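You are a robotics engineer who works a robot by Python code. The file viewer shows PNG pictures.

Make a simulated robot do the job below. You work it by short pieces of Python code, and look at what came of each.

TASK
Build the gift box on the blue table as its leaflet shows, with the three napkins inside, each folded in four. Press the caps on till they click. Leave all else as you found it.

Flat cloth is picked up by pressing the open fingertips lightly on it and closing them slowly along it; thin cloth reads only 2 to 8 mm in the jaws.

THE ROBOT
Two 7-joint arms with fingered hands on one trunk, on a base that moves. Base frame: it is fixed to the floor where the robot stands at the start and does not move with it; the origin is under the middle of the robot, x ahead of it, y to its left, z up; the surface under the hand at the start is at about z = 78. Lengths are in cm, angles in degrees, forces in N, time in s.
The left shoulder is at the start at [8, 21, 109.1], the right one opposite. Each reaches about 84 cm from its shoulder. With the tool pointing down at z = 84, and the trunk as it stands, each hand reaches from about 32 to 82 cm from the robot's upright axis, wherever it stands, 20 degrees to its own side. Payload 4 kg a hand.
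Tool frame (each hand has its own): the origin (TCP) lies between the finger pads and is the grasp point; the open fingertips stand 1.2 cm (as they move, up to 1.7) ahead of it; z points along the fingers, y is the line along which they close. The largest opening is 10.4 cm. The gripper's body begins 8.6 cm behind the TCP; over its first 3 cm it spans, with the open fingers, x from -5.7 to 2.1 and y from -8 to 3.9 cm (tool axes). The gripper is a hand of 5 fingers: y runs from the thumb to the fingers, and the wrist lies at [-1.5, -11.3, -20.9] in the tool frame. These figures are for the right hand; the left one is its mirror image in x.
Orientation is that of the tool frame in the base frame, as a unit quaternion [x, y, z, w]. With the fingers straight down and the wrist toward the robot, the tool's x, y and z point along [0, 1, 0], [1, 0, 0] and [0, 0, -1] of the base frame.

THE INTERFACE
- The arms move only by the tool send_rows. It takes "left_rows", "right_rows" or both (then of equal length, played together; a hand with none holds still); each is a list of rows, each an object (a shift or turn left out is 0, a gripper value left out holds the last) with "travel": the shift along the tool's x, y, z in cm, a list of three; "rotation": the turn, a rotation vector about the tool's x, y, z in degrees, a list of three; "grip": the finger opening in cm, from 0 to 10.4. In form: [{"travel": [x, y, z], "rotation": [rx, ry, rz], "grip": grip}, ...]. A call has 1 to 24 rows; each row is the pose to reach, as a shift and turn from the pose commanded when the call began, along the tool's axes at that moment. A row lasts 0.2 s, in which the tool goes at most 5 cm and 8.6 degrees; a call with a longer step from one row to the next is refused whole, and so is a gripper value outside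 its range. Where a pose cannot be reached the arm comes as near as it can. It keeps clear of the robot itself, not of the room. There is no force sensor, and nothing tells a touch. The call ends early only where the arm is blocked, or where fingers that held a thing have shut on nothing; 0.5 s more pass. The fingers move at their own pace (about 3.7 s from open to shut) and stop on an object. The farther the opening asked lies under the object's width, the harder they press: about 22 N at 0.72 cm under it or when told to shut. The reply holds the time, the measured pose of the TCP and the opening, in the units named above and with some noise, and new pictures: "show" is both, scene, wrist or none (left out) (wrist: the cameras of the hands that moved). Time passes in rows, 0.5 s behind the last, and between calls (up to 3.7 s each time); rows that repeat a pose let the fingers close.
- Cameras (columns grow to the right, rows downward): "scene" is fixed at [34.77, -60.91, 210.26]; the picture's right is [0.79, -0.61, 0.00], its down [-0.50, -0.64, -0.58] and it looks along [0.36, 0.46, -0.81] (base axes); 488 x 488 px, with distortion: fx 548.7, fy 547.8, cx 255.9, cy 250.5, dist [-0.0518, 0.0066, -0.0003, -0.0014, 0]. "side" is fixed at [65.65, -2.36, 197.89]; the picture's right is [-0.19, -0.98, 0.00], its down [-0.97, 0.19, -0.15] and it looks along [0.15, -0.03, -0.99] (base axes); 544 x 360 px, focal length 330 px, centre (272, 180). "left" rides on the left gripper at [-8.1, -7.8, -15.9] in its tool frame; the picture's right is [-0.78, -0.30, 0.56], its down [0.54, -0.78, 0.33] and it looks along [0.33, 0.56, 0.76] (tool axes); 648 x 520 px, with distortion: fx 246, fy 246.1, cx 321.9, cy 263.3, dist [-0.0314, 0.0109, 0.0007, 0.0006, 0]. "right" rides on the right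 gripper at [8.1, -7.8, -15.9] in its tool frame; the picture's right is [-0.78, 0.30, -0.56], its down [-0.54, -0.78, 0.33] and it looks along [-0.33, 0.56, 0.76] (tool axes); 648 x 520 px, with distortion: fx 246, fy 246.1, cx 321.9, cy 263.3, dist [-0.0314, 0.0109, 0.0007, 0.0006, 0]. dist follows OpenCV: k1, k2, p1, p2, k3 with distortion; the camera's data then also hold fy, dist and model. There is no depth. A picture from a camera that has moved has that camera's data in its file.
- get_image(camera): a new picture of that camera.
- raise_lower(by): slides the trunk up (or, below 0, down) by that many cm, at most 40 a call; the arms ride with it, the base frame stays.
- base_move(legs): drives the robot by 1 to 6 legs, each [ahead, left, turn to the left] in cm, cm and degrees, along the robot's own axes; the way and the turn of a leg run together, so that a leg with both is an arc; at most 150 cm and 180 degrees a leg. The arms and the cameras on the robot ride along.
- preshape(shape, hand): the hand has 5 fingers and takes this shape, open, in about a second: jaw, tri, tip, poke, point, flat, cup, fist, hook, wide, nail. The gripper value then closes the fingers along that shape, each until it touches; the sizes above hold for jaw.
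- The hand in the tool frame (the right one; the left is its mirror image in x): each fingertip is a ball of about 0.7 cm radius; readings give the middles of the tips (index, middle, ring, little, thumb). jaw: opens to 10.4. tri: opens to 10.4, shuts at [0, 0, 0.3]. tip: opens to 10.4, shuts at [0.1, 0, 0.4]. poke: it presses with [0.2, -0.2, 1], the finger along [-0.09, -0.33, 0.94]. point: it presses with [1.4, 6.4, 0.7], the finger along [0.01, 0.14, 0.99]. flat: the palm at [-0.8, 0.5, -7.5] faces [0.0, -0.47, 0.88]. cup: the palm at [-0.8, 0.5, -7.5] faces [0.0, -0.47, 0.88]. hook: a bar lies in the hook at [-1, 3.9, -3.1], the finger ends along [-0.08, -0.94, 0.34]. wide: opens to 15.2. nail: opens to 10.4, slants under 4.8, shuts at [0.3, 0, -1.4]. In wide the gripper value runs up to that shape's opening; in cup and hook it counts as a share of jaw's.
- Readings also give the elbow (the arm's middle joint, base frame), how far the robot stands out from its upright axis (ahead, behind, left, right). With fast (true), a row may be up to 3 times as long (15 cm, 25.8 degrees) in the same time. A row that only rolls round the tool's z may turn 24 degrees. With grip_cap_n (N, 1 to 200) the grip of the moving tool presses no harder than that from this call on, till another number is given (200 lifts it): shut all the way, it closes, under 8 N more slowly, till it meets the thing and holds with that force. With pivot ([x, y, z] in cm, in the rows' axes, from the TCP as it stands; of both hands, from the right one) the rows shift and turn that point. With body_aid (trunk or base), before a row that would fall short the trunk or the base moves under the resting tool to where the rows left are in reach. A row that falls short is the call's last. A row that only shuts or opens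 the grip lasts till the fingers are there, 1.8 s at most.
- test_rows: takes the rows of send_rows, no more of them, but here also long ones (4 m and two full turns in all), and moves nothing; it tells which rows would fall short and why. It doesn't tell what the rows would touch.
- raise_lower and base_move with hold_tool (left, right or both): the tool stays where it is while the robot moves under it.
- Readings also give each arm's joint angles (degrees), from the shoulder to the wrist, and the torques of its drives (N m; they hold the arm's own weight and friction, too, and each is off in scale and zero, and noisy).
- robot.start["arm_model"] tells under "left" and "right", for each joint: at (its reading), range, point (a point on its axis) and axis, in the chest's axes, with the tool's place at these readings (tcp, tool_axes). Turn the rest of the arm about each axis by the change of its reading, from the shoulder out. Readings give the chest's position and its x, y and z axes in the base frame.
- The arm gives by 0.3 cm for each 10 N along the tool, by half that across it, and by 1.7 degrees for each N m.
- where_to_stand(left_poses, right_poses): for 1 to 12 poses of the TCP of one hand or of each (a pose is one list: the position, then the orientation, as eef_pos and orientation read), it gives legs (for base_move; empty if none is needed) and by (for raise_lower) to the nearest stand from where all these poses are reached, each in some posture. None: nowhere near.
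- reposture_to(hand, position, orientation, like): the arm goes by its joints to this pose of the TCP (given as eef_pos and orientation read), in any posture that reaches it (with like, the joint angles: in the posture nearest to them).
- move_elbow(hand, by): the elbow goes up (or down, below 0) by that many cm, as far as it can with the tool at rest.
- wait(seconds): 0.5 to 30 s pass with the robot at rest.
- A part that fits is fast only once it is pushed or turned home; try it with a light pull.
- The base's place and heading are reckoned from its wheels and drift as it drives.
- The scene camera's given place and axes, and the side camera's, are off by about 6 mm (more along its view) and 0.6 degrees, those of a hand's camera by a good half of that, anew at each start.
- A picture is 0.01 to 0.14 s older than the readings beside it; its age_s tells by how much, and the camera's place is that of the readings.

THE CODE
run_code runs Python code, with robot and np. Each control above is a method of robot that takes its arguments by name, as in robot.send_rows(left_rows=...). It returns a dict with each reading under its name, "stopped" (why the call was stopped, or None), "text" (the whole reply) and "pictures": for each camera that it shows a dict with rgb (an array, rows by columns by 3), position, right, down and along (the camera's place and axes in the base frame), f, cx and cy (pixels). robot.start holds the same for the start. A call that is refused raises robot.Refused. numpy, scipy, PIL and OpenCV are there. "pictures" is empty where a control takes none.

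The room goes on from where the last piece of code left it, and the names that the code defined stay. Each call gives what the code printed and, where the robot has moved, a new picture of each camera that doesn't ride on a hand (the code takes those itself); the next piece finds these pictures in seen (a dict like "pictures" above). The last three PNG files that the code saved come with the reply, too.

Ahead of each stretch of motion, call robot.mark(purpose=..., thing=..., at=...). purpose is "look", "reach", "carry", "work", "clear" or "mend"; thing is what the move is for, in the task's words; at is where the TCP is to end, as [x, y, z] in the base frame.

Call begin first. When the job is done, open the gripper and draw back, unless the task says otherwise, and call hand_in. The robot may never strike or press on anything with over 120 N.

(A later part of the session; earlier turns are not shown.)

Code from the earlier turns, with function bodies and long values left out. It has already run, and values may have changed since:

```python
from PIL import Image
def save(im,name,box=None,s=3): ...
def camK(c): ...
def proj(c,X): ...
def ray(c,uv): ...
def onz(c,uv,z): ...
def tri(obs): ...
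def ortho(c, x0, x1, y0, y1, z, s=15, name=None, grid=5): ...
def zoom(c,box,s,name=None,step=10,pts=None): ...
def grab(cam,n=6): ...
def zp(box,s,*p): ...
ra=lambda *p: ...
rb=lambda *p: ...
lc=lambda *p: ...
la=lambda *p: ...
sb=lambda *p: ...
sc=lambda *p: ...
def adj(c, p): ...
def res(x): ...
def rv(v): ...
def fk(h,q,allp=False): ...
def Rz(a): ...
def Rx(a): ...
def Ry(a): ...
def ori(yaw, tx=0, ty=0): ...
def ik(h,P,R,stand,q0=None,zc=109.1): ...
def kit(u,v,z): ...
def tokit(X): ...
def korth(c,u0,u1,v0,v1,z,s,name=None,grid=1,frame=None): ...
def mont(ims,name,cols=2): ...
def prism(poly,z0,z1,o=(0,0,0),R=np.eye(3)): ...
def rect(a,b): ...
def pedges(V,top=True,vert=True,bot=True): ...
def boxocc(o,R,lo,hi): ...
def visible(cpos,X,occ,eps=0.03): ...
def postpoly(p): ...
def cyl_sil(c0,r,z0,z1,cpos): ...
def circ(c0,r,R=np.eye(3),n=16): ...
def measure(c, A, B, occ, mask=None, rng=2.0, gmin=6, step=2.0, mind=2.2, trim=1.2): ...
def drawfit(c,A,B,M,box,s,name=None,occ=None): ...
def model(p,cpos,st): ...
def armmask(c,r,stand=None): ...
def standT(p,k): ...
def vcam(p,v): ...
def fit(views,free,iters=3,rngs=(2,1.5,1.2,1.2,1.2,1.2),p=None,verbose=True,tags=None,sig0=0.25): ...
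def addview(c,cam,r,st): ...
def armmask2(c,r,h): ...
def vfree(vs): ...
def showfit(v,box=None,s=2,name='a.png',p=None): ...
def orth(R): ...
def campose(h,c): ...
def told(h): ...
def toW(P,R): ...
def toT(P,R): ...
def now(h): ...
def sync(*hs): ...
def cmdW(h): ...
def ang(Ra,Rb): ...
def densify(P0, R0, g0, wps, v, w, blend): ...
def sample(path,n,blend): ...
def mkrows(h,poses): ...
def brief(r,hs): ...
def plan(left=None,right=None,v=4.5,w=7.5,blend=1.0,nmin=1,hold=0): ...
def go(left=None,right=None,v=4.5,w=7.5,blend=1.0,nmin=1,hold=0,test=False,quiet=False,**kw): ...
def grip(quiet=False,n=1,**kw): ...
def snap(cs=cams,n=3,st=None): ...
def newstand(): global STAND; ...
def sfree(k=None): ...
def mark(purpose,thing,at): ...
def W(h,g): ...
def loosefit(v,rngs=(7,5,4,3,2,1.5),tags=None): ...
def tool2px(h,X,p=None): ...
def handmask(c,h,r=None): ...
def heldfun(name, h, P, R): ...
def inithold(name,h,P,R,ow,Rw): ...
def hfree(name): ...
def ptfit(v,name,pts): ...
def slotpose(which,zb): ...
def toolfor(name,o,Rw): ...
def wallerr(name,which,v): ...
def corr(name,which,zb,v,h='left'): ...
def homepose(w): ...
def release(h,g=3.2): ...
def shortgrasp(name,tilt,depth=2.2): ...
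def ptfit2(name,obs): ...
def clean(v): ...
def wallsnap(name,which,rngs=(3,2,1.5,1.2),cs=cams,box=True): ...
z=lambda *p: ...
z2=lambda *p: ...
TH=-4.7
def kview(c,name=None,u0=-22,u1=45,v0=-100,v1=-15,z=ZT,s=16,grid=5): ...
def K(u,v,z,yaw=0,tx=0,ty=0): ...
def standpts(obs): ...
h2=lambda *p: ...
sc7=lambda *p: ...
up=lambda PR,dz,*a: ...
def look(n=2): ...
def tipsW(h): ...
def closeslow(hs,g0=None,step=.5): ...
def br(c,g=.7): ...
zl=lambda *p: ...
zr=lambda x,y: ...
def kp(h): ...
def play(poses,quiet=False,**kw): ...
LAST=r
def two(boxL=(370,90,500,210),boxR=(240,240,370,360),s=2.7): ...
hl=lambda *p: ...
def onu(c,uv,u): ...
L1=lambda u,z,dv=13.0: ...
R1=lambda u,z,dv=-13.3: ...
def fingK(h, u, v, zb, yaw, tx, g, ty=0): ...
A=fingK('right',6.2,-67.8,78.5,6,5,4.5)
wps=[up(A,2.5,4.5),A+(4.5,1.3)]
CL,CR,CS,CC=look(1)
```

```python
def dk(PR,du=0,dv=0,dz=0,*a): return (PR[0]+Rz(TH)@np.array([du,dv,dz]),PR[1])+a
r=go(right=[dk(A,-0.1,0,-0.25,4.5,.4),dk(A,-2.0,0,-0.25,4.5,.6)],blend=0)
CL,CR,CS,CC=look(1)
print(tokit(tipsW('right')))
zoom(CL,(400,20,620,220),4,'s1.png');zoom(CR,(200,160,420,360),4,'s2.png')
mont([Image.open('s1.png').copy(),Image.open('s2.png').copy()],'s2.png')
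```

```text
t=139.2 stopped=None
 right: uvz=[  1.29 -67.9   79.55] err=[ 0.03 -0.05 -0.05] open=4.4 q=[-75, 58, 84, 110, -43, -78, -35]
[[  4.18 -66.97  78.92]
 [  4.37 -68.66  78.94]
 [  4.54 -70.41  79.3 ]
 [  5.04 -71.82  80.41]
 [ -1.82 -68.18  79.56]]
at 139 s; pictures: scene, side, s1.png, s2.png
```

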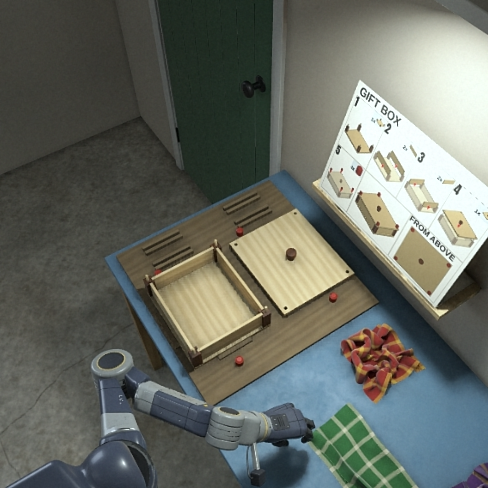

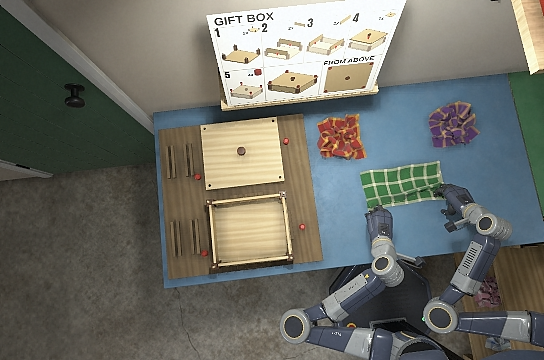

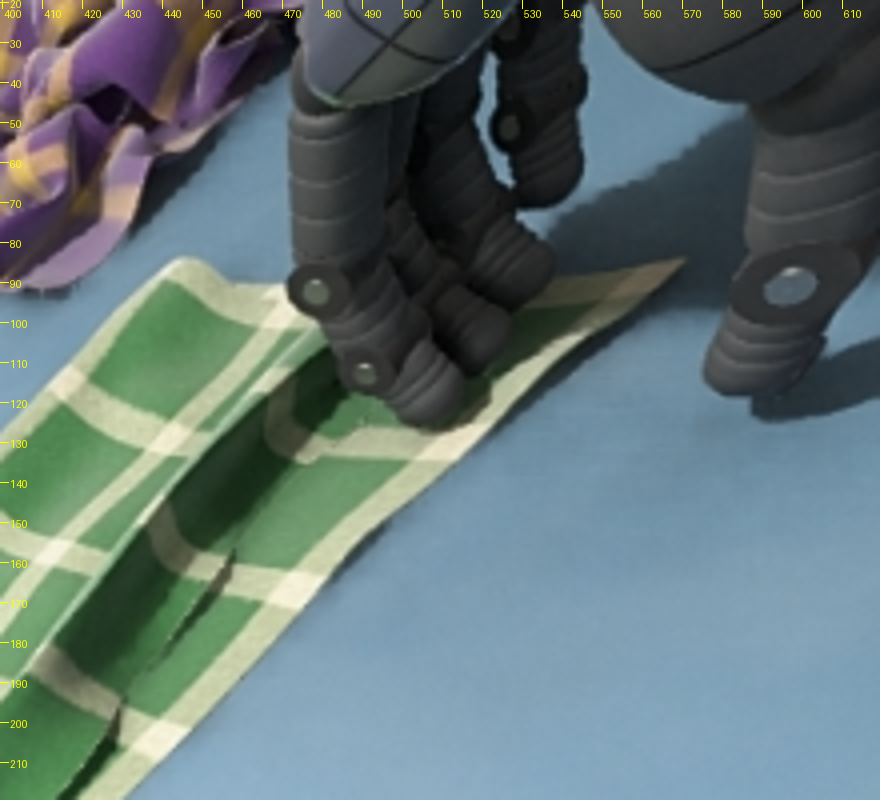

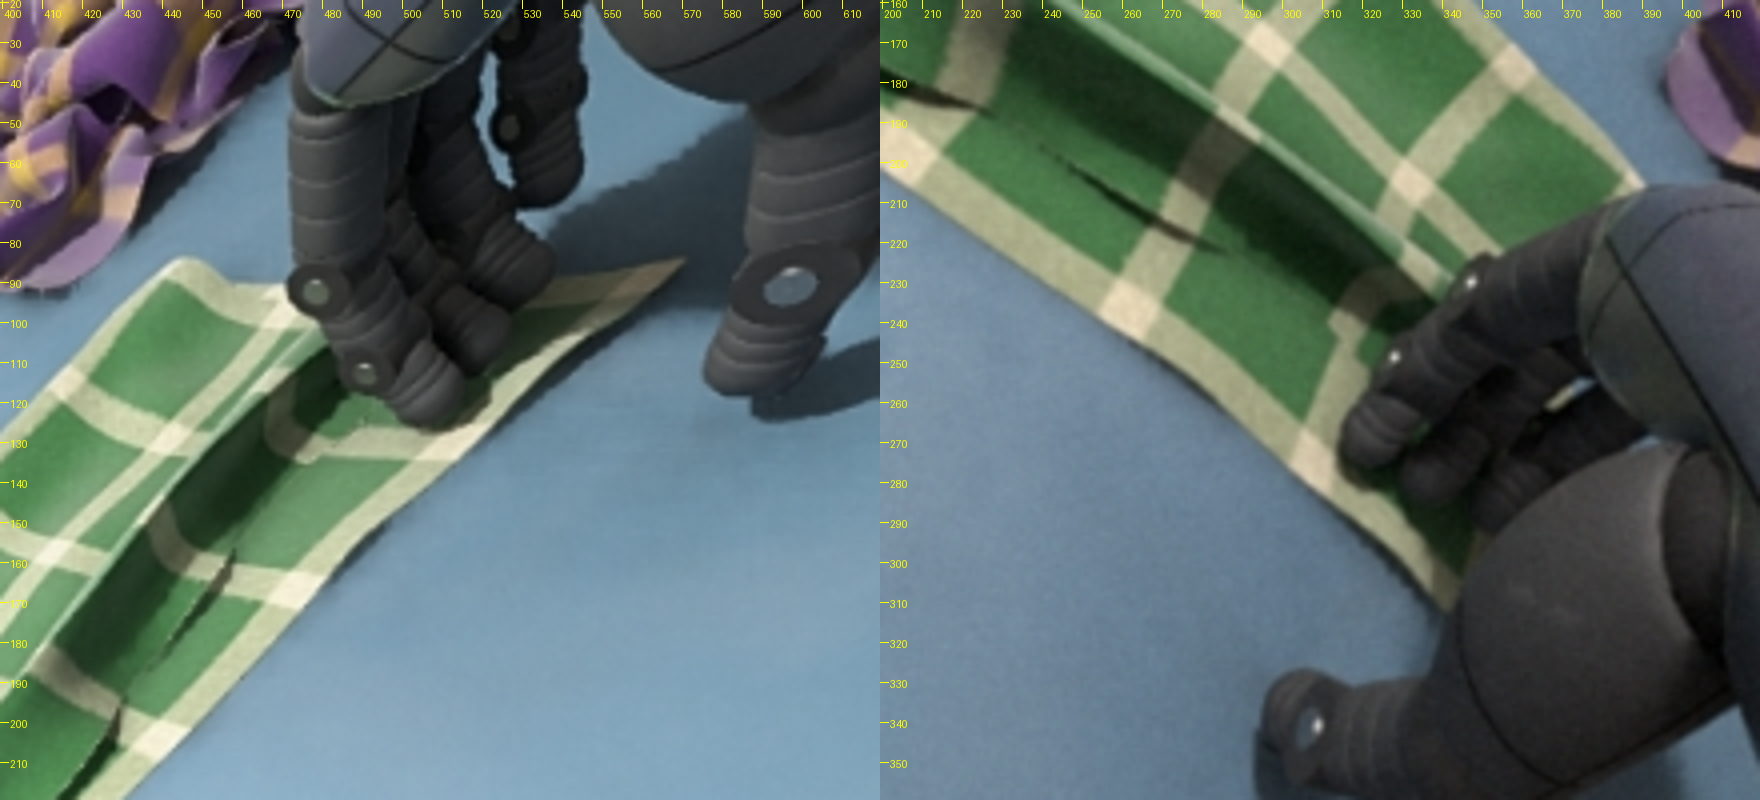

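```python
mont([kview(c,None,0,14,-75,-55,78.15,45,1) for c in (CL,CR)],'s3.png',2)
```

```text
at 139 s; pictures: s3.png
```

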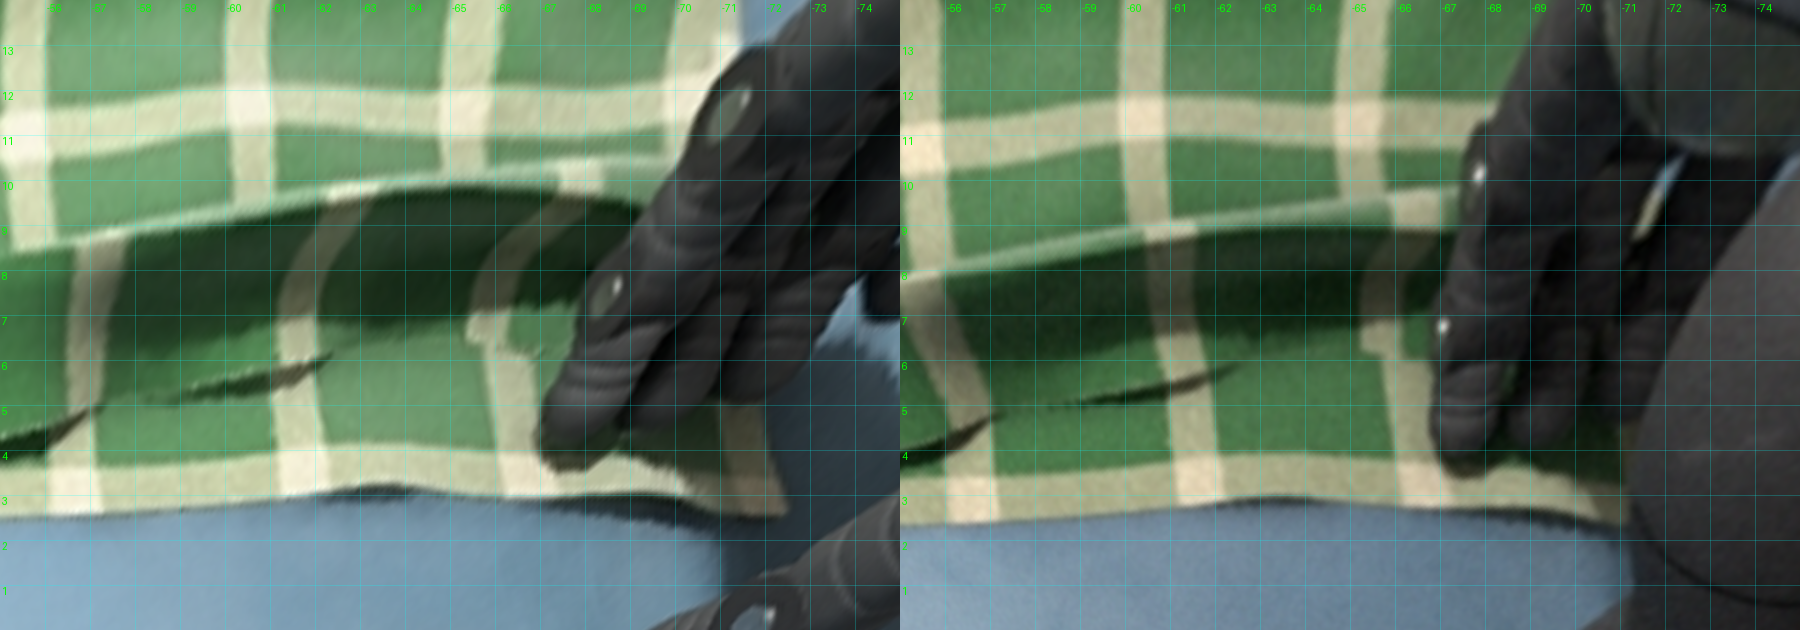

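```python
A=fingK('right',7.1,-67.3,78.0,6,3,6.5)
mark('work','green napkin',dk(A,-1.6)[0])
r=go(right=[dk(A,-1.3,0,1.5,6.5,1.5),dk(A,0,0,1.3,6.5,1.0),dk(A,0,0,0,6.5,.7)],blend=0.3)
print(tokit(tipsW('right')))
r=go(right=[dk(A,-1.6,0,0,6.5,.55)])
CL,CR,CS,CC=look(1)
print(tokit(tipsW('right')))
mont([kview(c,None,-2,18,-76,-52,78.15,36,1) for c in (CL,CR)],'s3.png',2)
```

```text
t=140.4 stopped=None
 right: uvz=[  3.24 -67.48  79.39] err=[ 0.08 -0.02  0.08] open=6.4 q=[-74, 58, 84, 107, -41, -76, -34]
[[  7.06 -66.46  78.78]
 [  7.19 -68.1   78.8 ]
 [  7.52 -69.81  79.08]
 [  7.83 -71.27  80.31]
 [ -0.78 -67.94  79.3 ]]
t=141.4 stopped=None
 right: uvz=[  1.69 -67.5   79.4 ] err=[ 0.14 -0.03  0.09] open=6.51 q=[-77, 57, 85, 110, -40, -76, -34]
[[  5.51 -66.48  78.81]
 [  5.83 -68.2   78.86]
 [  5.97 -69.83  79.12]
 [  6.28 -71.28  80.35]
 [ -2.32 -67.95  79.28]]
at 141 s; pictures: scene, side, s3.png
```

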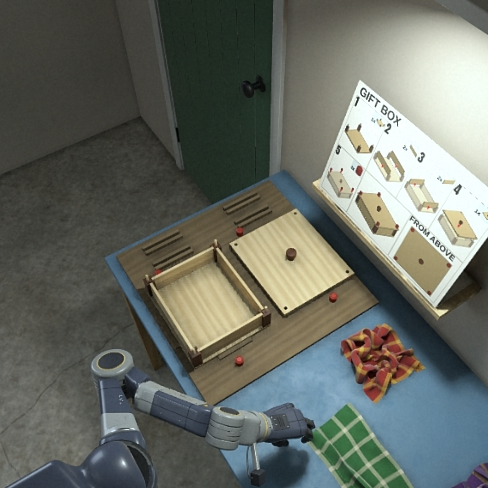

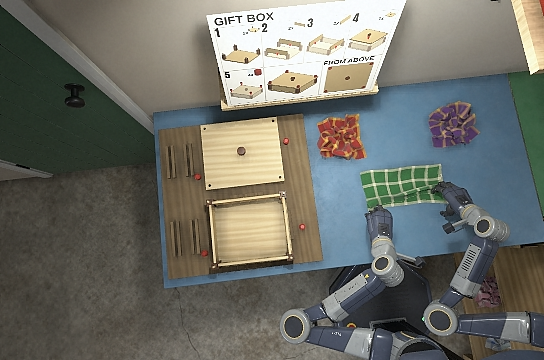

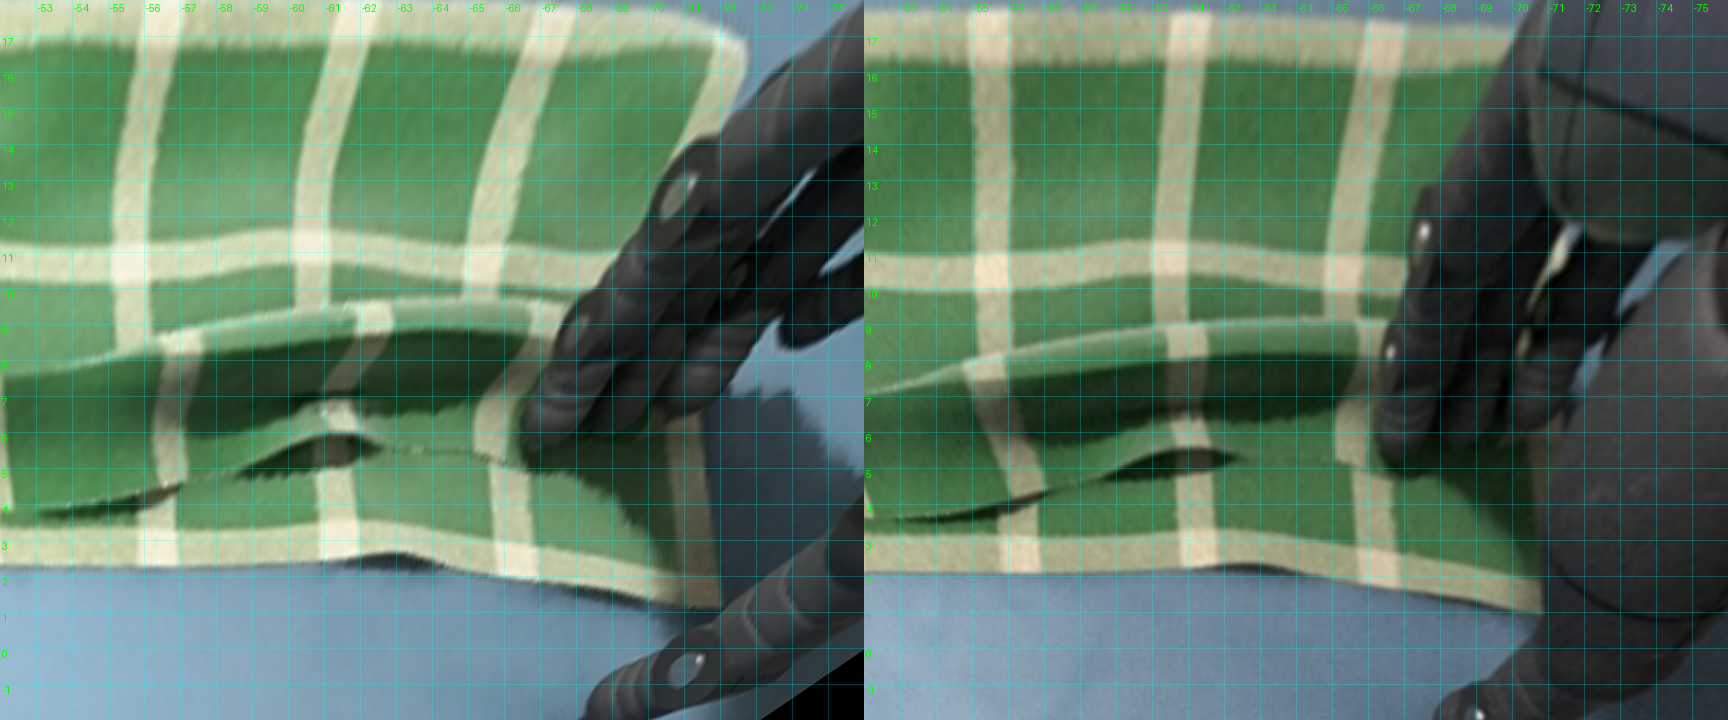

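```python
def thumbK(u,v,zb,yaw,tx,g,ty=0):
    R=ori(yaw+TH,tx,ty)
    return kit(u,v,zb+0.7)-R@np.array([0,-(g/2+0.8),0.32]),R
B=thumbK(6.0,-67.3,77.95,4,-2,2.8)
print(tokit(B[0]))
mark('work','green napkin',B[0])
r=go(right=[up(cmdW('right'),2.6,5.5,1.5),up(B,2.6,3.2,1.5),up(B,1.2,2.8,1.0)],blend=0.5)
CL,CR,CS,CC=look(1)
print(tokit(tipsW('right')))
mont([kview(c,None,-2,18,-76,-52,78.15,36,1) for c in (CL,CR)],'s3.png',2)
```

```text
[  8.18 -67.15  79.05]
t=143.5 stopped=None
 right: uvz=[  8.22 -67.18  80.13] err=[ 0.04 -0.03 -0.11] open=2.74 q=[-68, 60, 81, 100, -41, -69, -32]
[[ 10.06 -66.48  79.78]
 [ 10.46 -68.15  79.89]
 [ 10.58 -69.68  80.22]
 [ 10.9  -71.36  81.45]
 [  6.43 -67.32  79.88]]
at 143 s; pictures: scene, side, s3.png
```

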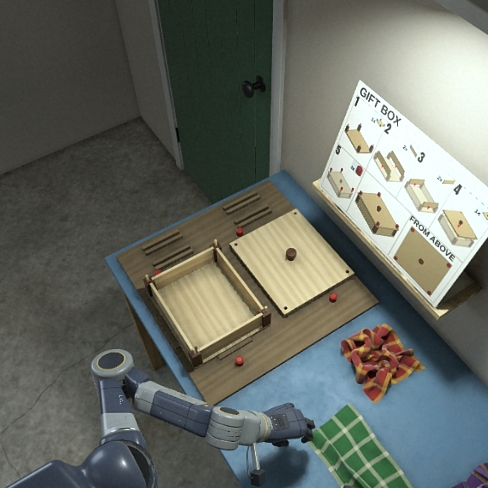

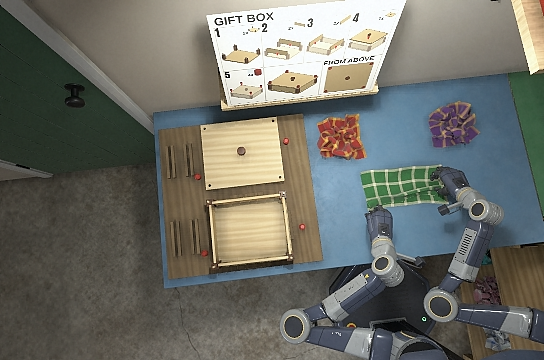

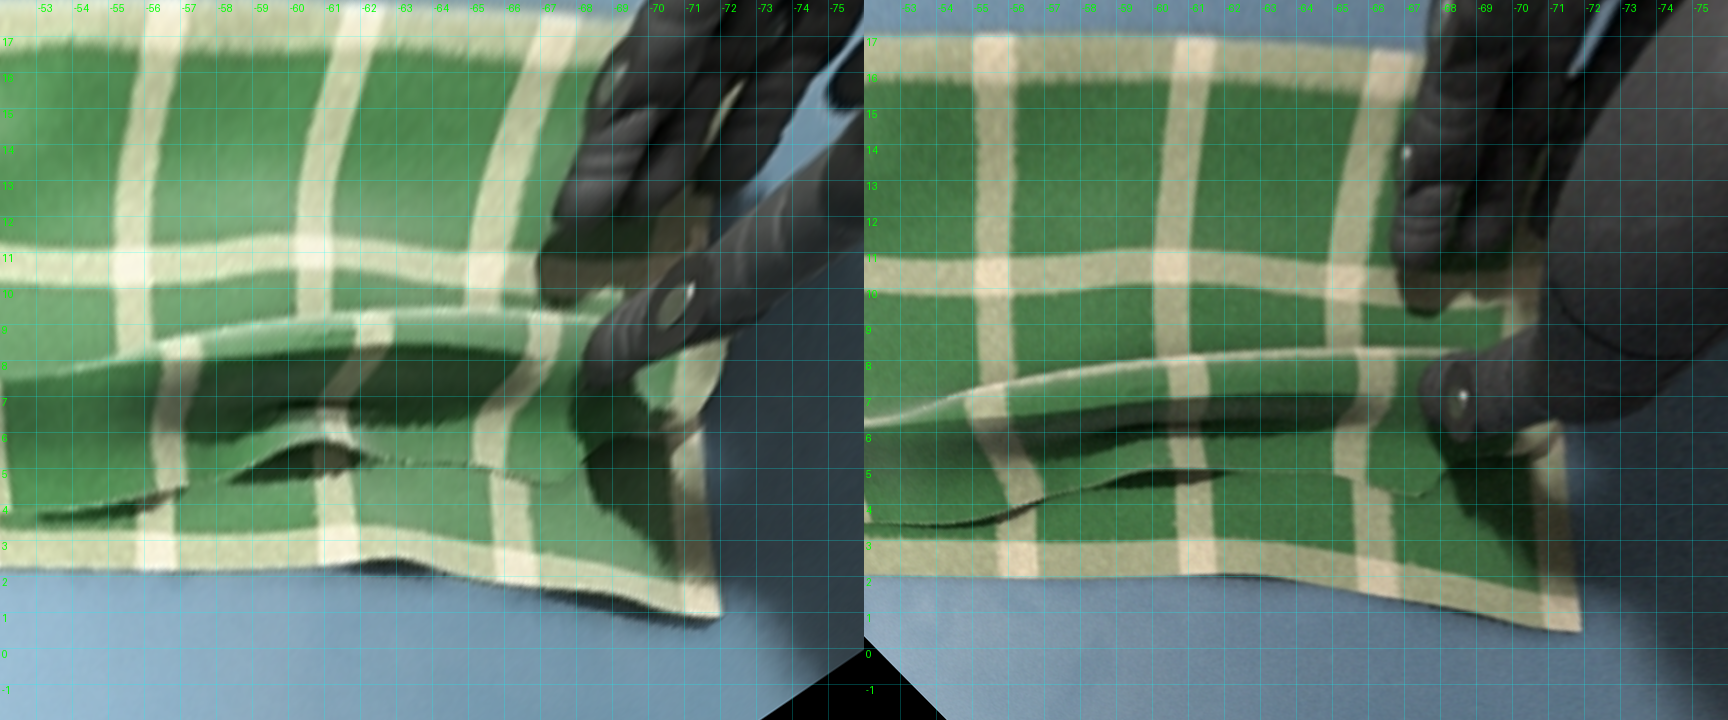

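```python
CL,CR,CS,CC=look(4)
zoom(CL,(430,40,590,170),7,'s1.png');zoom(CR,(260,220,420,350),7,'s2.png')
print(LAST['right_fingertips'])
```

```text
[[0.57, 1.87, 0.41], [-1.13, 2.16, 0.31], [-2.66, 2.18, -0.02], [-4.36, 2.42, -1.24], [-0.01, -1.8, 0.2]]
at 143 s; pictures: s1.png, s2.png
```

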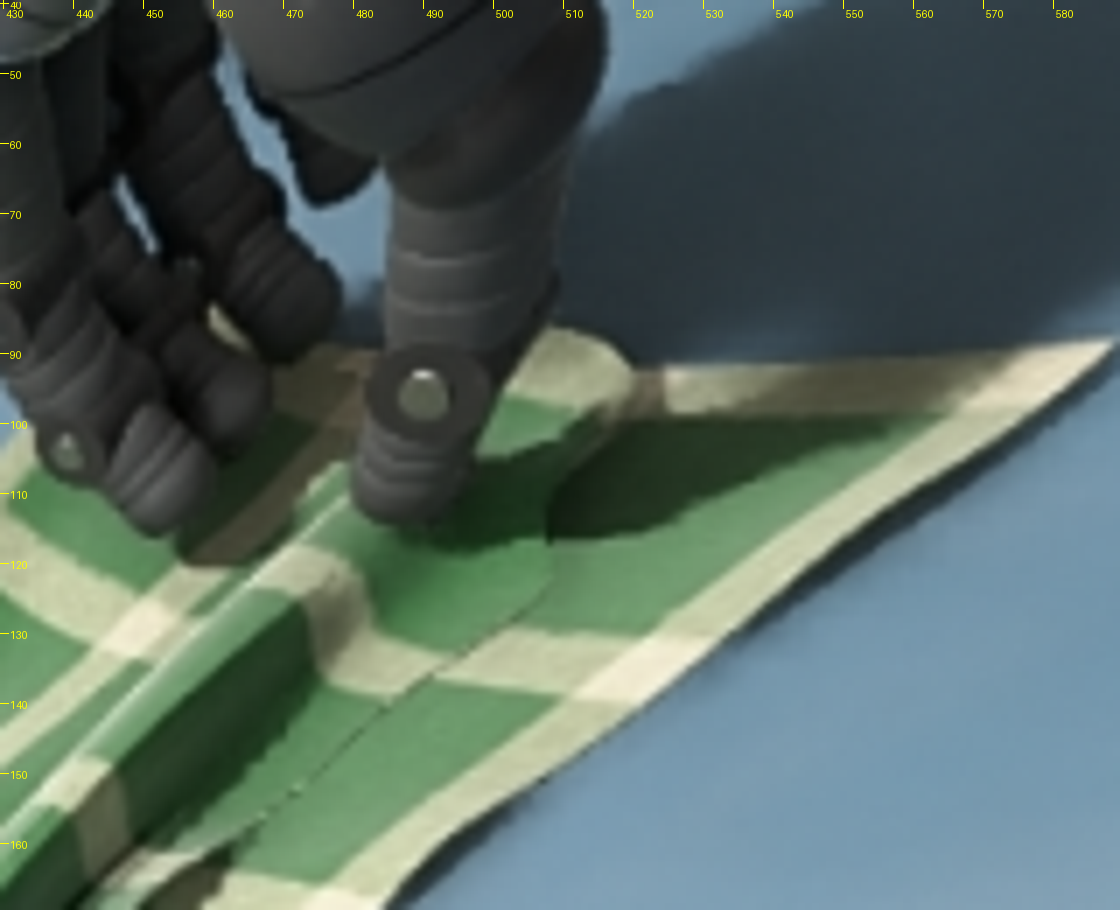

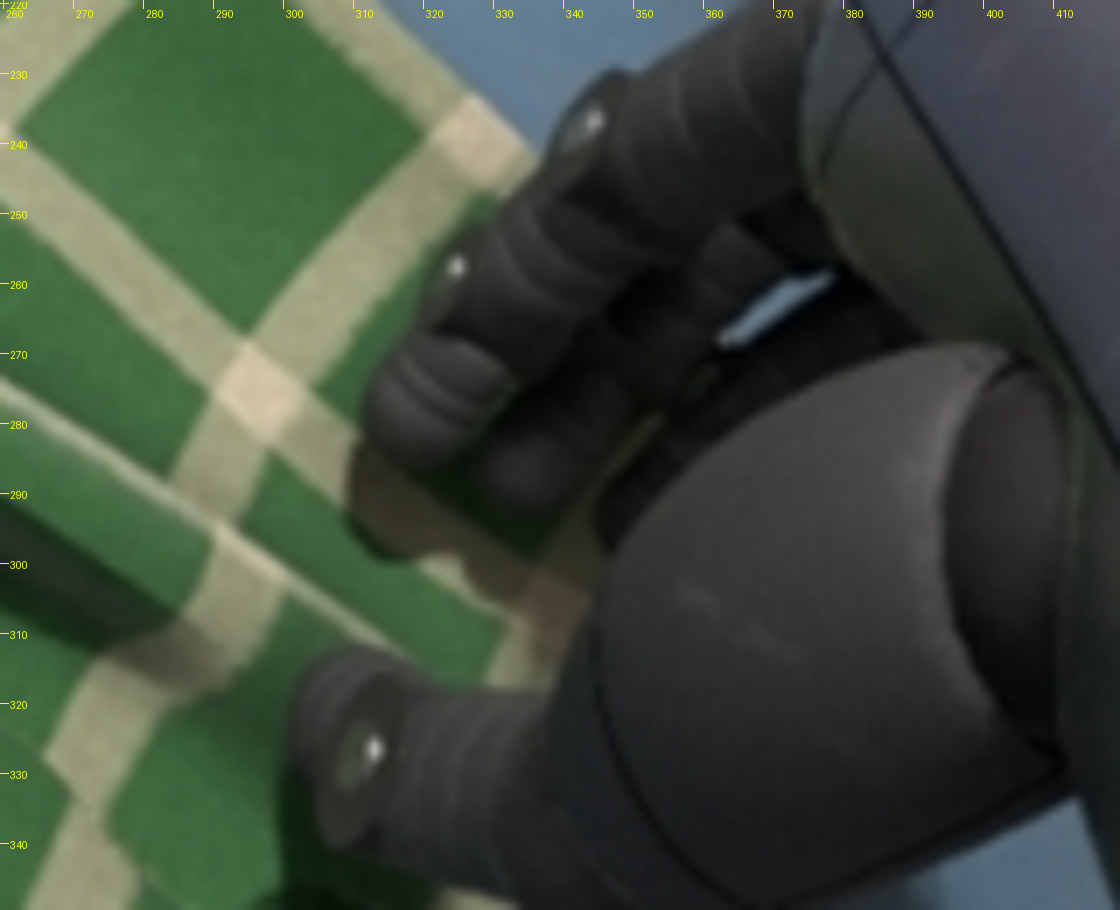

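```python
B2=dk(B,-1.0,0.7,-0.1)
mark('work','green napkin',dk(B2,-1.5)[0])
r=go(right=[dk(B2,0,0,.7,2.8,1.0),B2+(2.8,.6)],blend=0.3)
print(tokit(tipsW('right')))
r=play({'right':[toT(*dk(B2,-.75*f))+(2.8+2*f,) for f in (.25,.5,.75,1)]})
CL,CR,CS,CC=look(1)
print(tokit(tipsW('right')))
mont([kview(c,None,-2,18,-76,-52,78.15,36,1) for c in (CL,CR)],'s3.png',2)
```

```text
t=144.6 stopped=None
 right: uvz=[  7.18 -66.43  79.22] err=[-0.01  0.02  0.28] open=2.74 q=[-71, 58, 82, 101, -40, -68, -30]
[[  9.27 -65.65  78.88]
 [  9.35 -67.41  78.87]
 [  9.53 -68.93  79.32]
 [  9.86 -70.53  80.54]
 [  5.09 -66.51  78.85]]
t=145.7 stopped=None
 right: uvz=[  6.51 -66.4   79.2 ] err=[0.07 0.04 0.26] open=4.96 q=[-72, 57, 83, 102, -40, -68, -30]
[[  9.56 -65.55  78.94]
 [  9.65 -67.3   78.94]
 [  9.79 -68.93  79.33]
 [ 10.06 -70.46  80.46]
 [  2.86 -66.6   78.84]]
at 146 s; pictures: scene, side, s3.png
```

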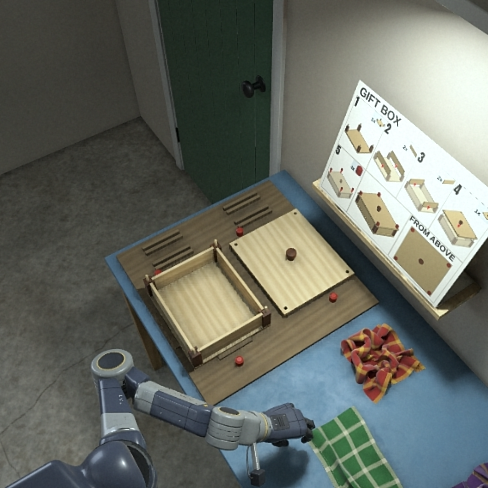

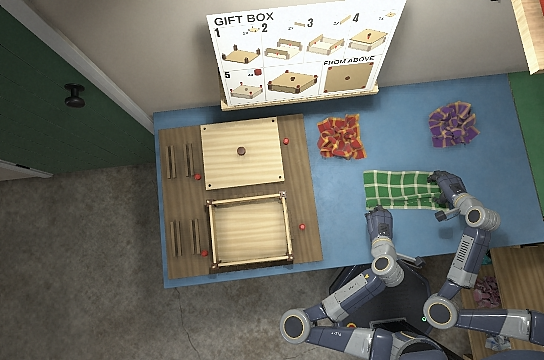

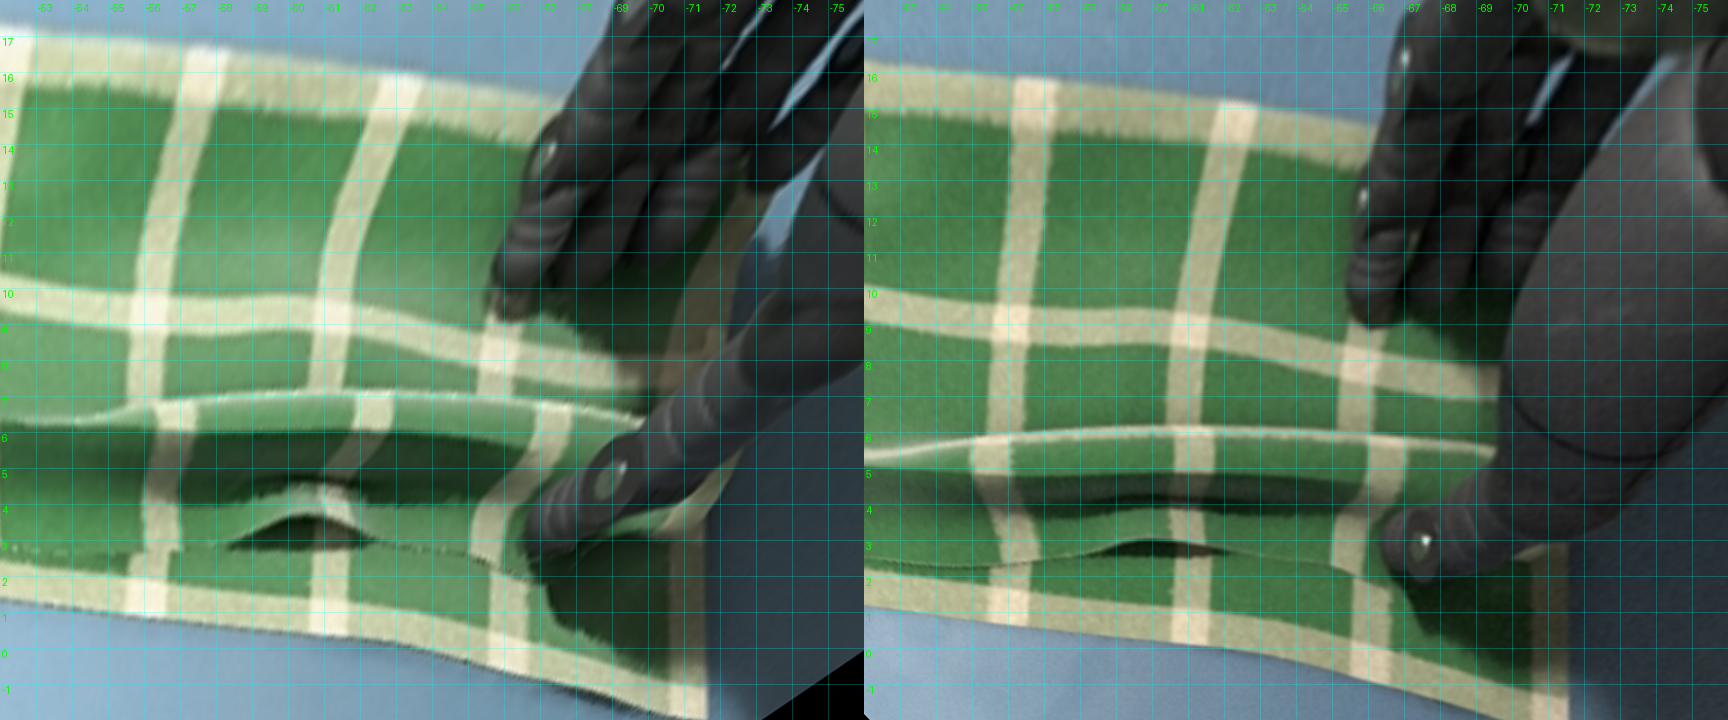

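```python
print(LAST['right_fingertips'])
P0,R0=cmdW('right')
R1=ori(4+TH,0.0)
th=P0+R0@np.array([0,-3.3,.3])
P1=th-R1@np.array([0,-3.3,.3])+[0,0,-0.08]
B3=(P1,R1)
r=play({'right':[toT(*B3)+(4.8,)]*2})
print(tokit(tipsW('right')))
r=play({'right':[toT(*dk(B3,-.6*f))+(4.8+1.3*f,) for f in (.33,.66,1)]})
CL,CR,CS,CC=look(1)
print(tokit(tipsW('right')))
mont([kview(c,None,-4,16,-76,-52,78.15,36,1) for c in (CL,CR)],'s3.png',2)
```

```text
[[0.64, 3.1, 0.36], [-1.11, 3.06, 0.36], [-2.75, 3.1, -0.03], [-4.29, 3.3, -1.15], [0.06, -3.66, 0.26]]
t=146.8 stopped=None
 right: uvz=[  6.62 -66.41  79.08] err=[0.18 0.03 0.33] open=3.4 q=[-71, 58, 82, 101, -41, -70, -30]
[[  8.82 -65.68  78.74]
 [  9.08 -67.38  78.83]
 [  8.74 -68.99  79.03]
 [  9.12 -70.47  80.25]
 [  4.8  -66.47  79.03]]
t=148.0 stopped=None
 right: uvz=[  6.   -66.47  79.09] err=[ 0.15 -0.02  0.34] open=6.55 q=[-72, 58, 82, 102, -42, -70, -30]
[[ 10.2  -65.6   78.81]
 [ 10.18 -67.47  78.76]
 [  9.74 -68.98  79.01]
 [ 10.2  -70.55  80.27]
 [  1.95 -66.78  78.96]]
at 148 s; pictures: scene, side, s3.png
```

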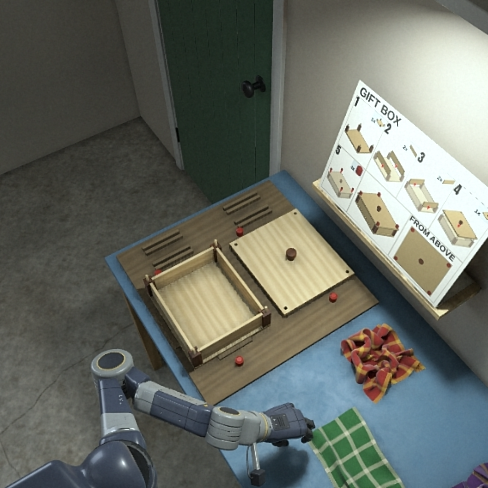

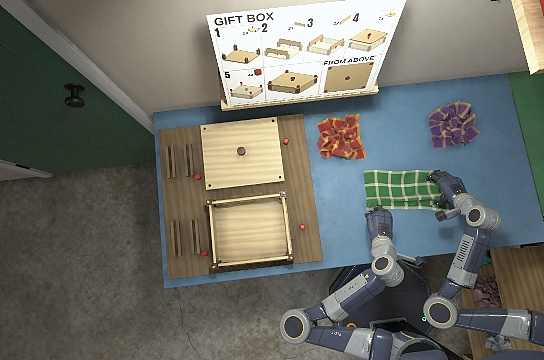

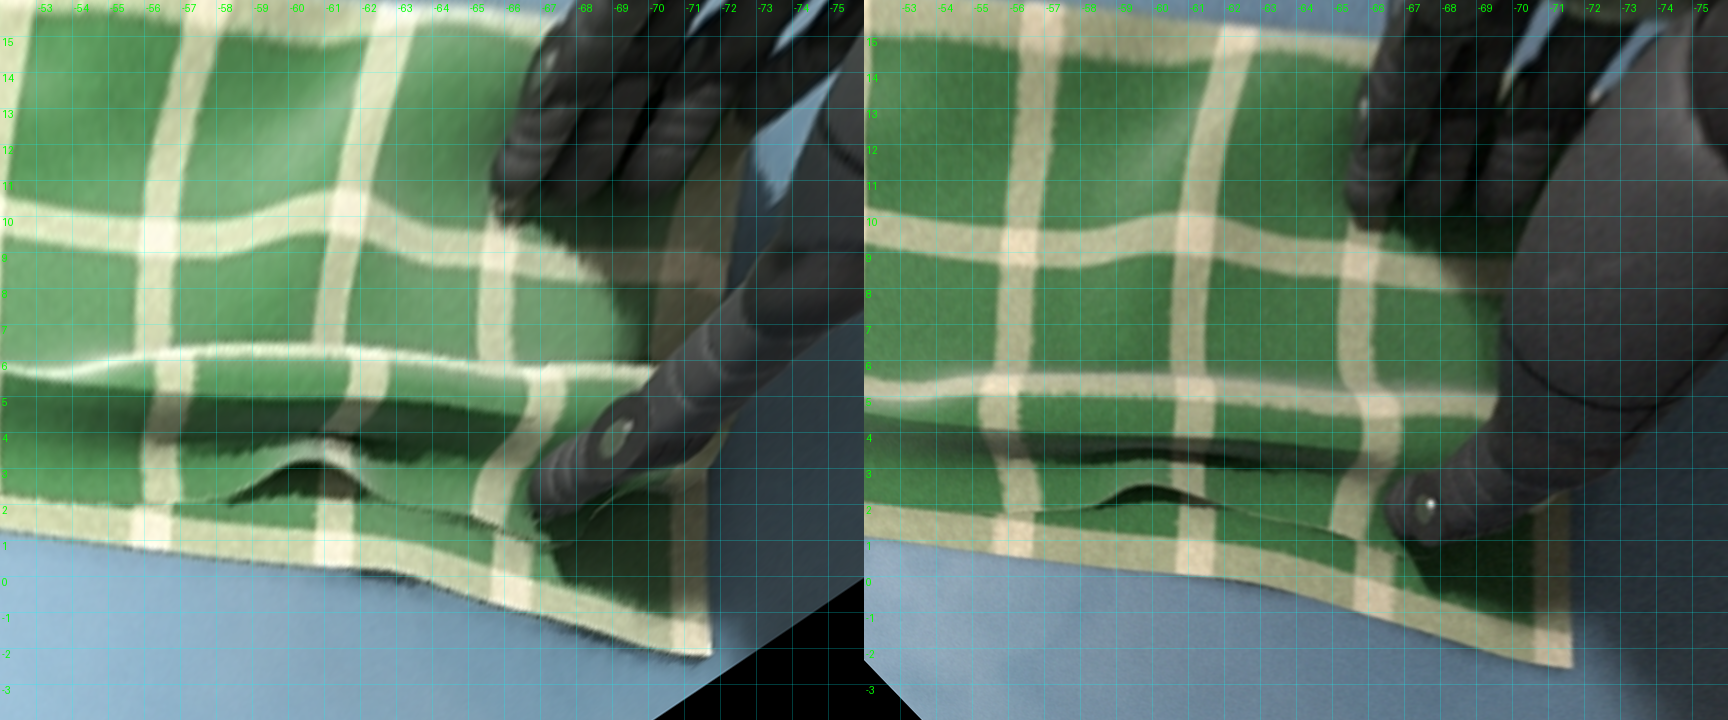

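```python
P0,R0=cmdW('right')
B4=(P0,ori(4+TH,-0.7))
r=play({'right':[toT(*dk(B4,-1.0*f))+(6.1+2.0*f,) for f in (.25,.5,.75,1)]})
CL,CR,CS,CC=look(1)
print(tokit(tipsW('right')))
mont([kview(c,None,-6,18,-76,-50,78.15,32,1) for c in (CL,CR)],'s3.png',2)
```

```text
t=149.5 stopped=None
 right: uvz=[  4.94 -66.4   79.06] err=[0.09 0.05 0.31] open=8.32 q=[-75, 57, 84, 105, -41, -70, -30]
[[  9.53 -65.45  78.68]
 [  9.48 -67.22  78.88]
 [  9.86 -68.88  79.15]
 [  9.99 -70.37  80.64]
 [ -0.62 -66.83  78.81]]
at 150 s; pictures: scene, side, s3.png
```

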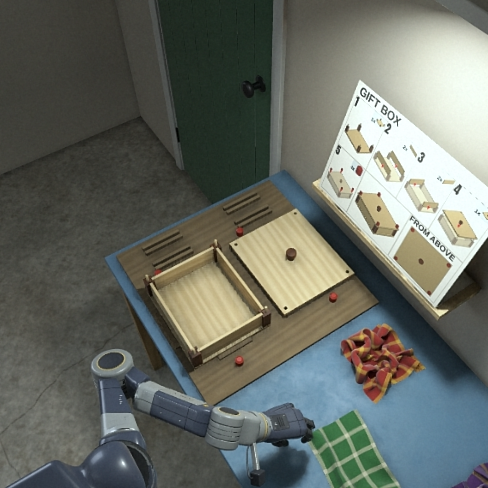

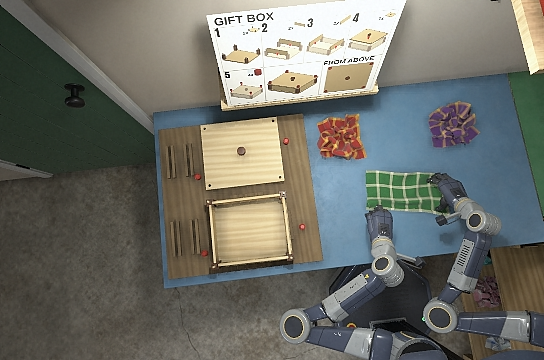

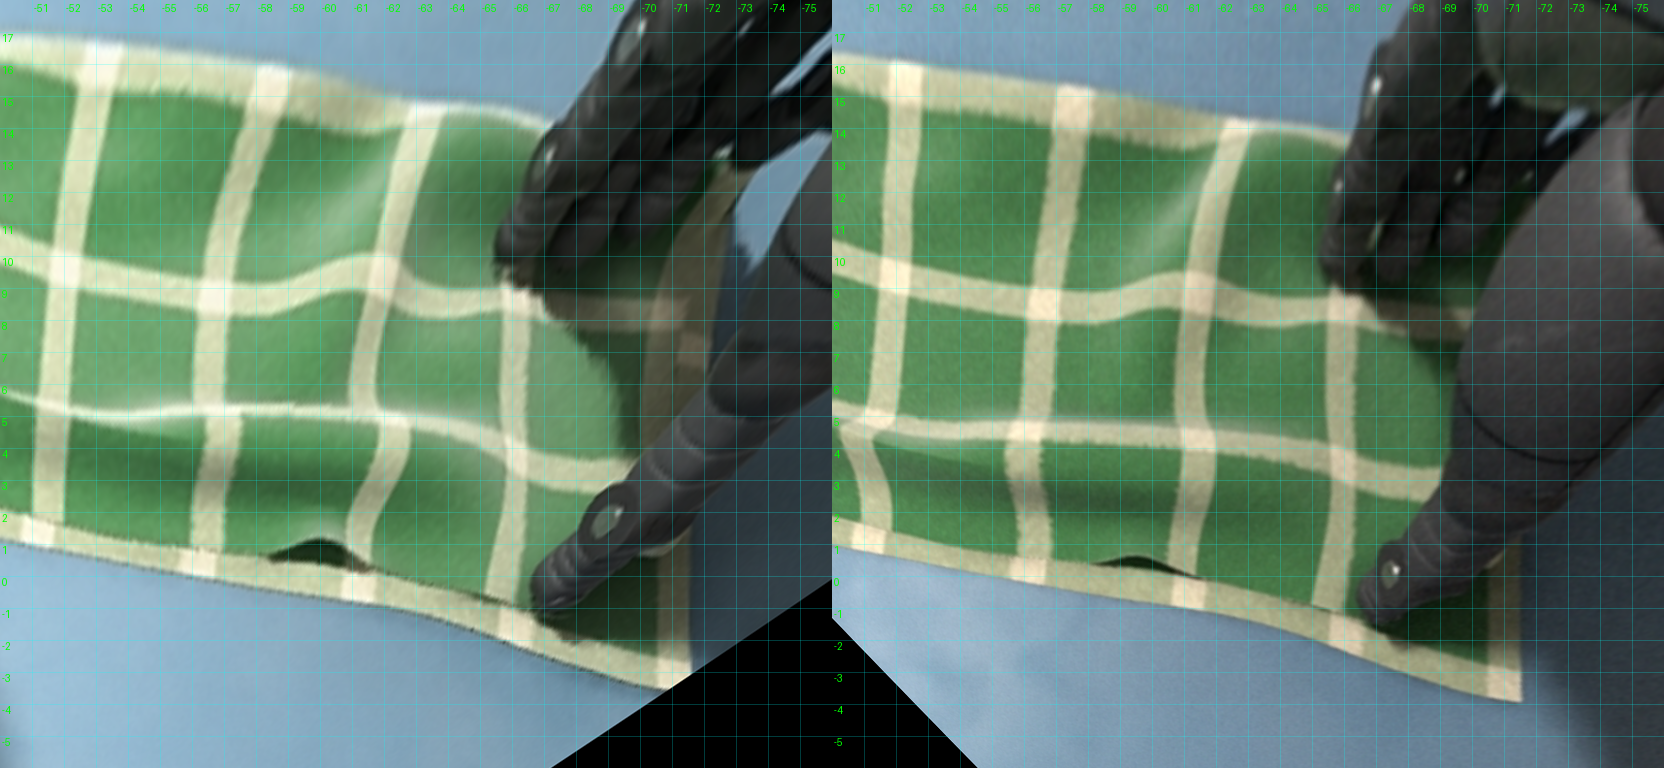

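```python
PK=K(2,-86,90,15,-8)
mark('clear','green napkin',PK[0])
r=go(right=[up(cmdW('right'),3.5,8.3,1.8),PK+(6,)])
CL,CR,CS,CC=look(2)
mont([kview(c,None,-8,22,-78,-38,78.3,21,2) for c in (CS,CL,CR)],'s3.png',2)
zoom(CR,(20,40,380,340),3,'s2.png')
```

```text
t=151.5 stopped=None
 right: uvz=[  1.98 -86.05  89.92] err=[-0.02 -0.05 -0.08] open=5.59 q=[-31, 68, 74, 117, -27, -110, -76]
at 151 s; pictures: scene, side, s3.png, s2.png
```

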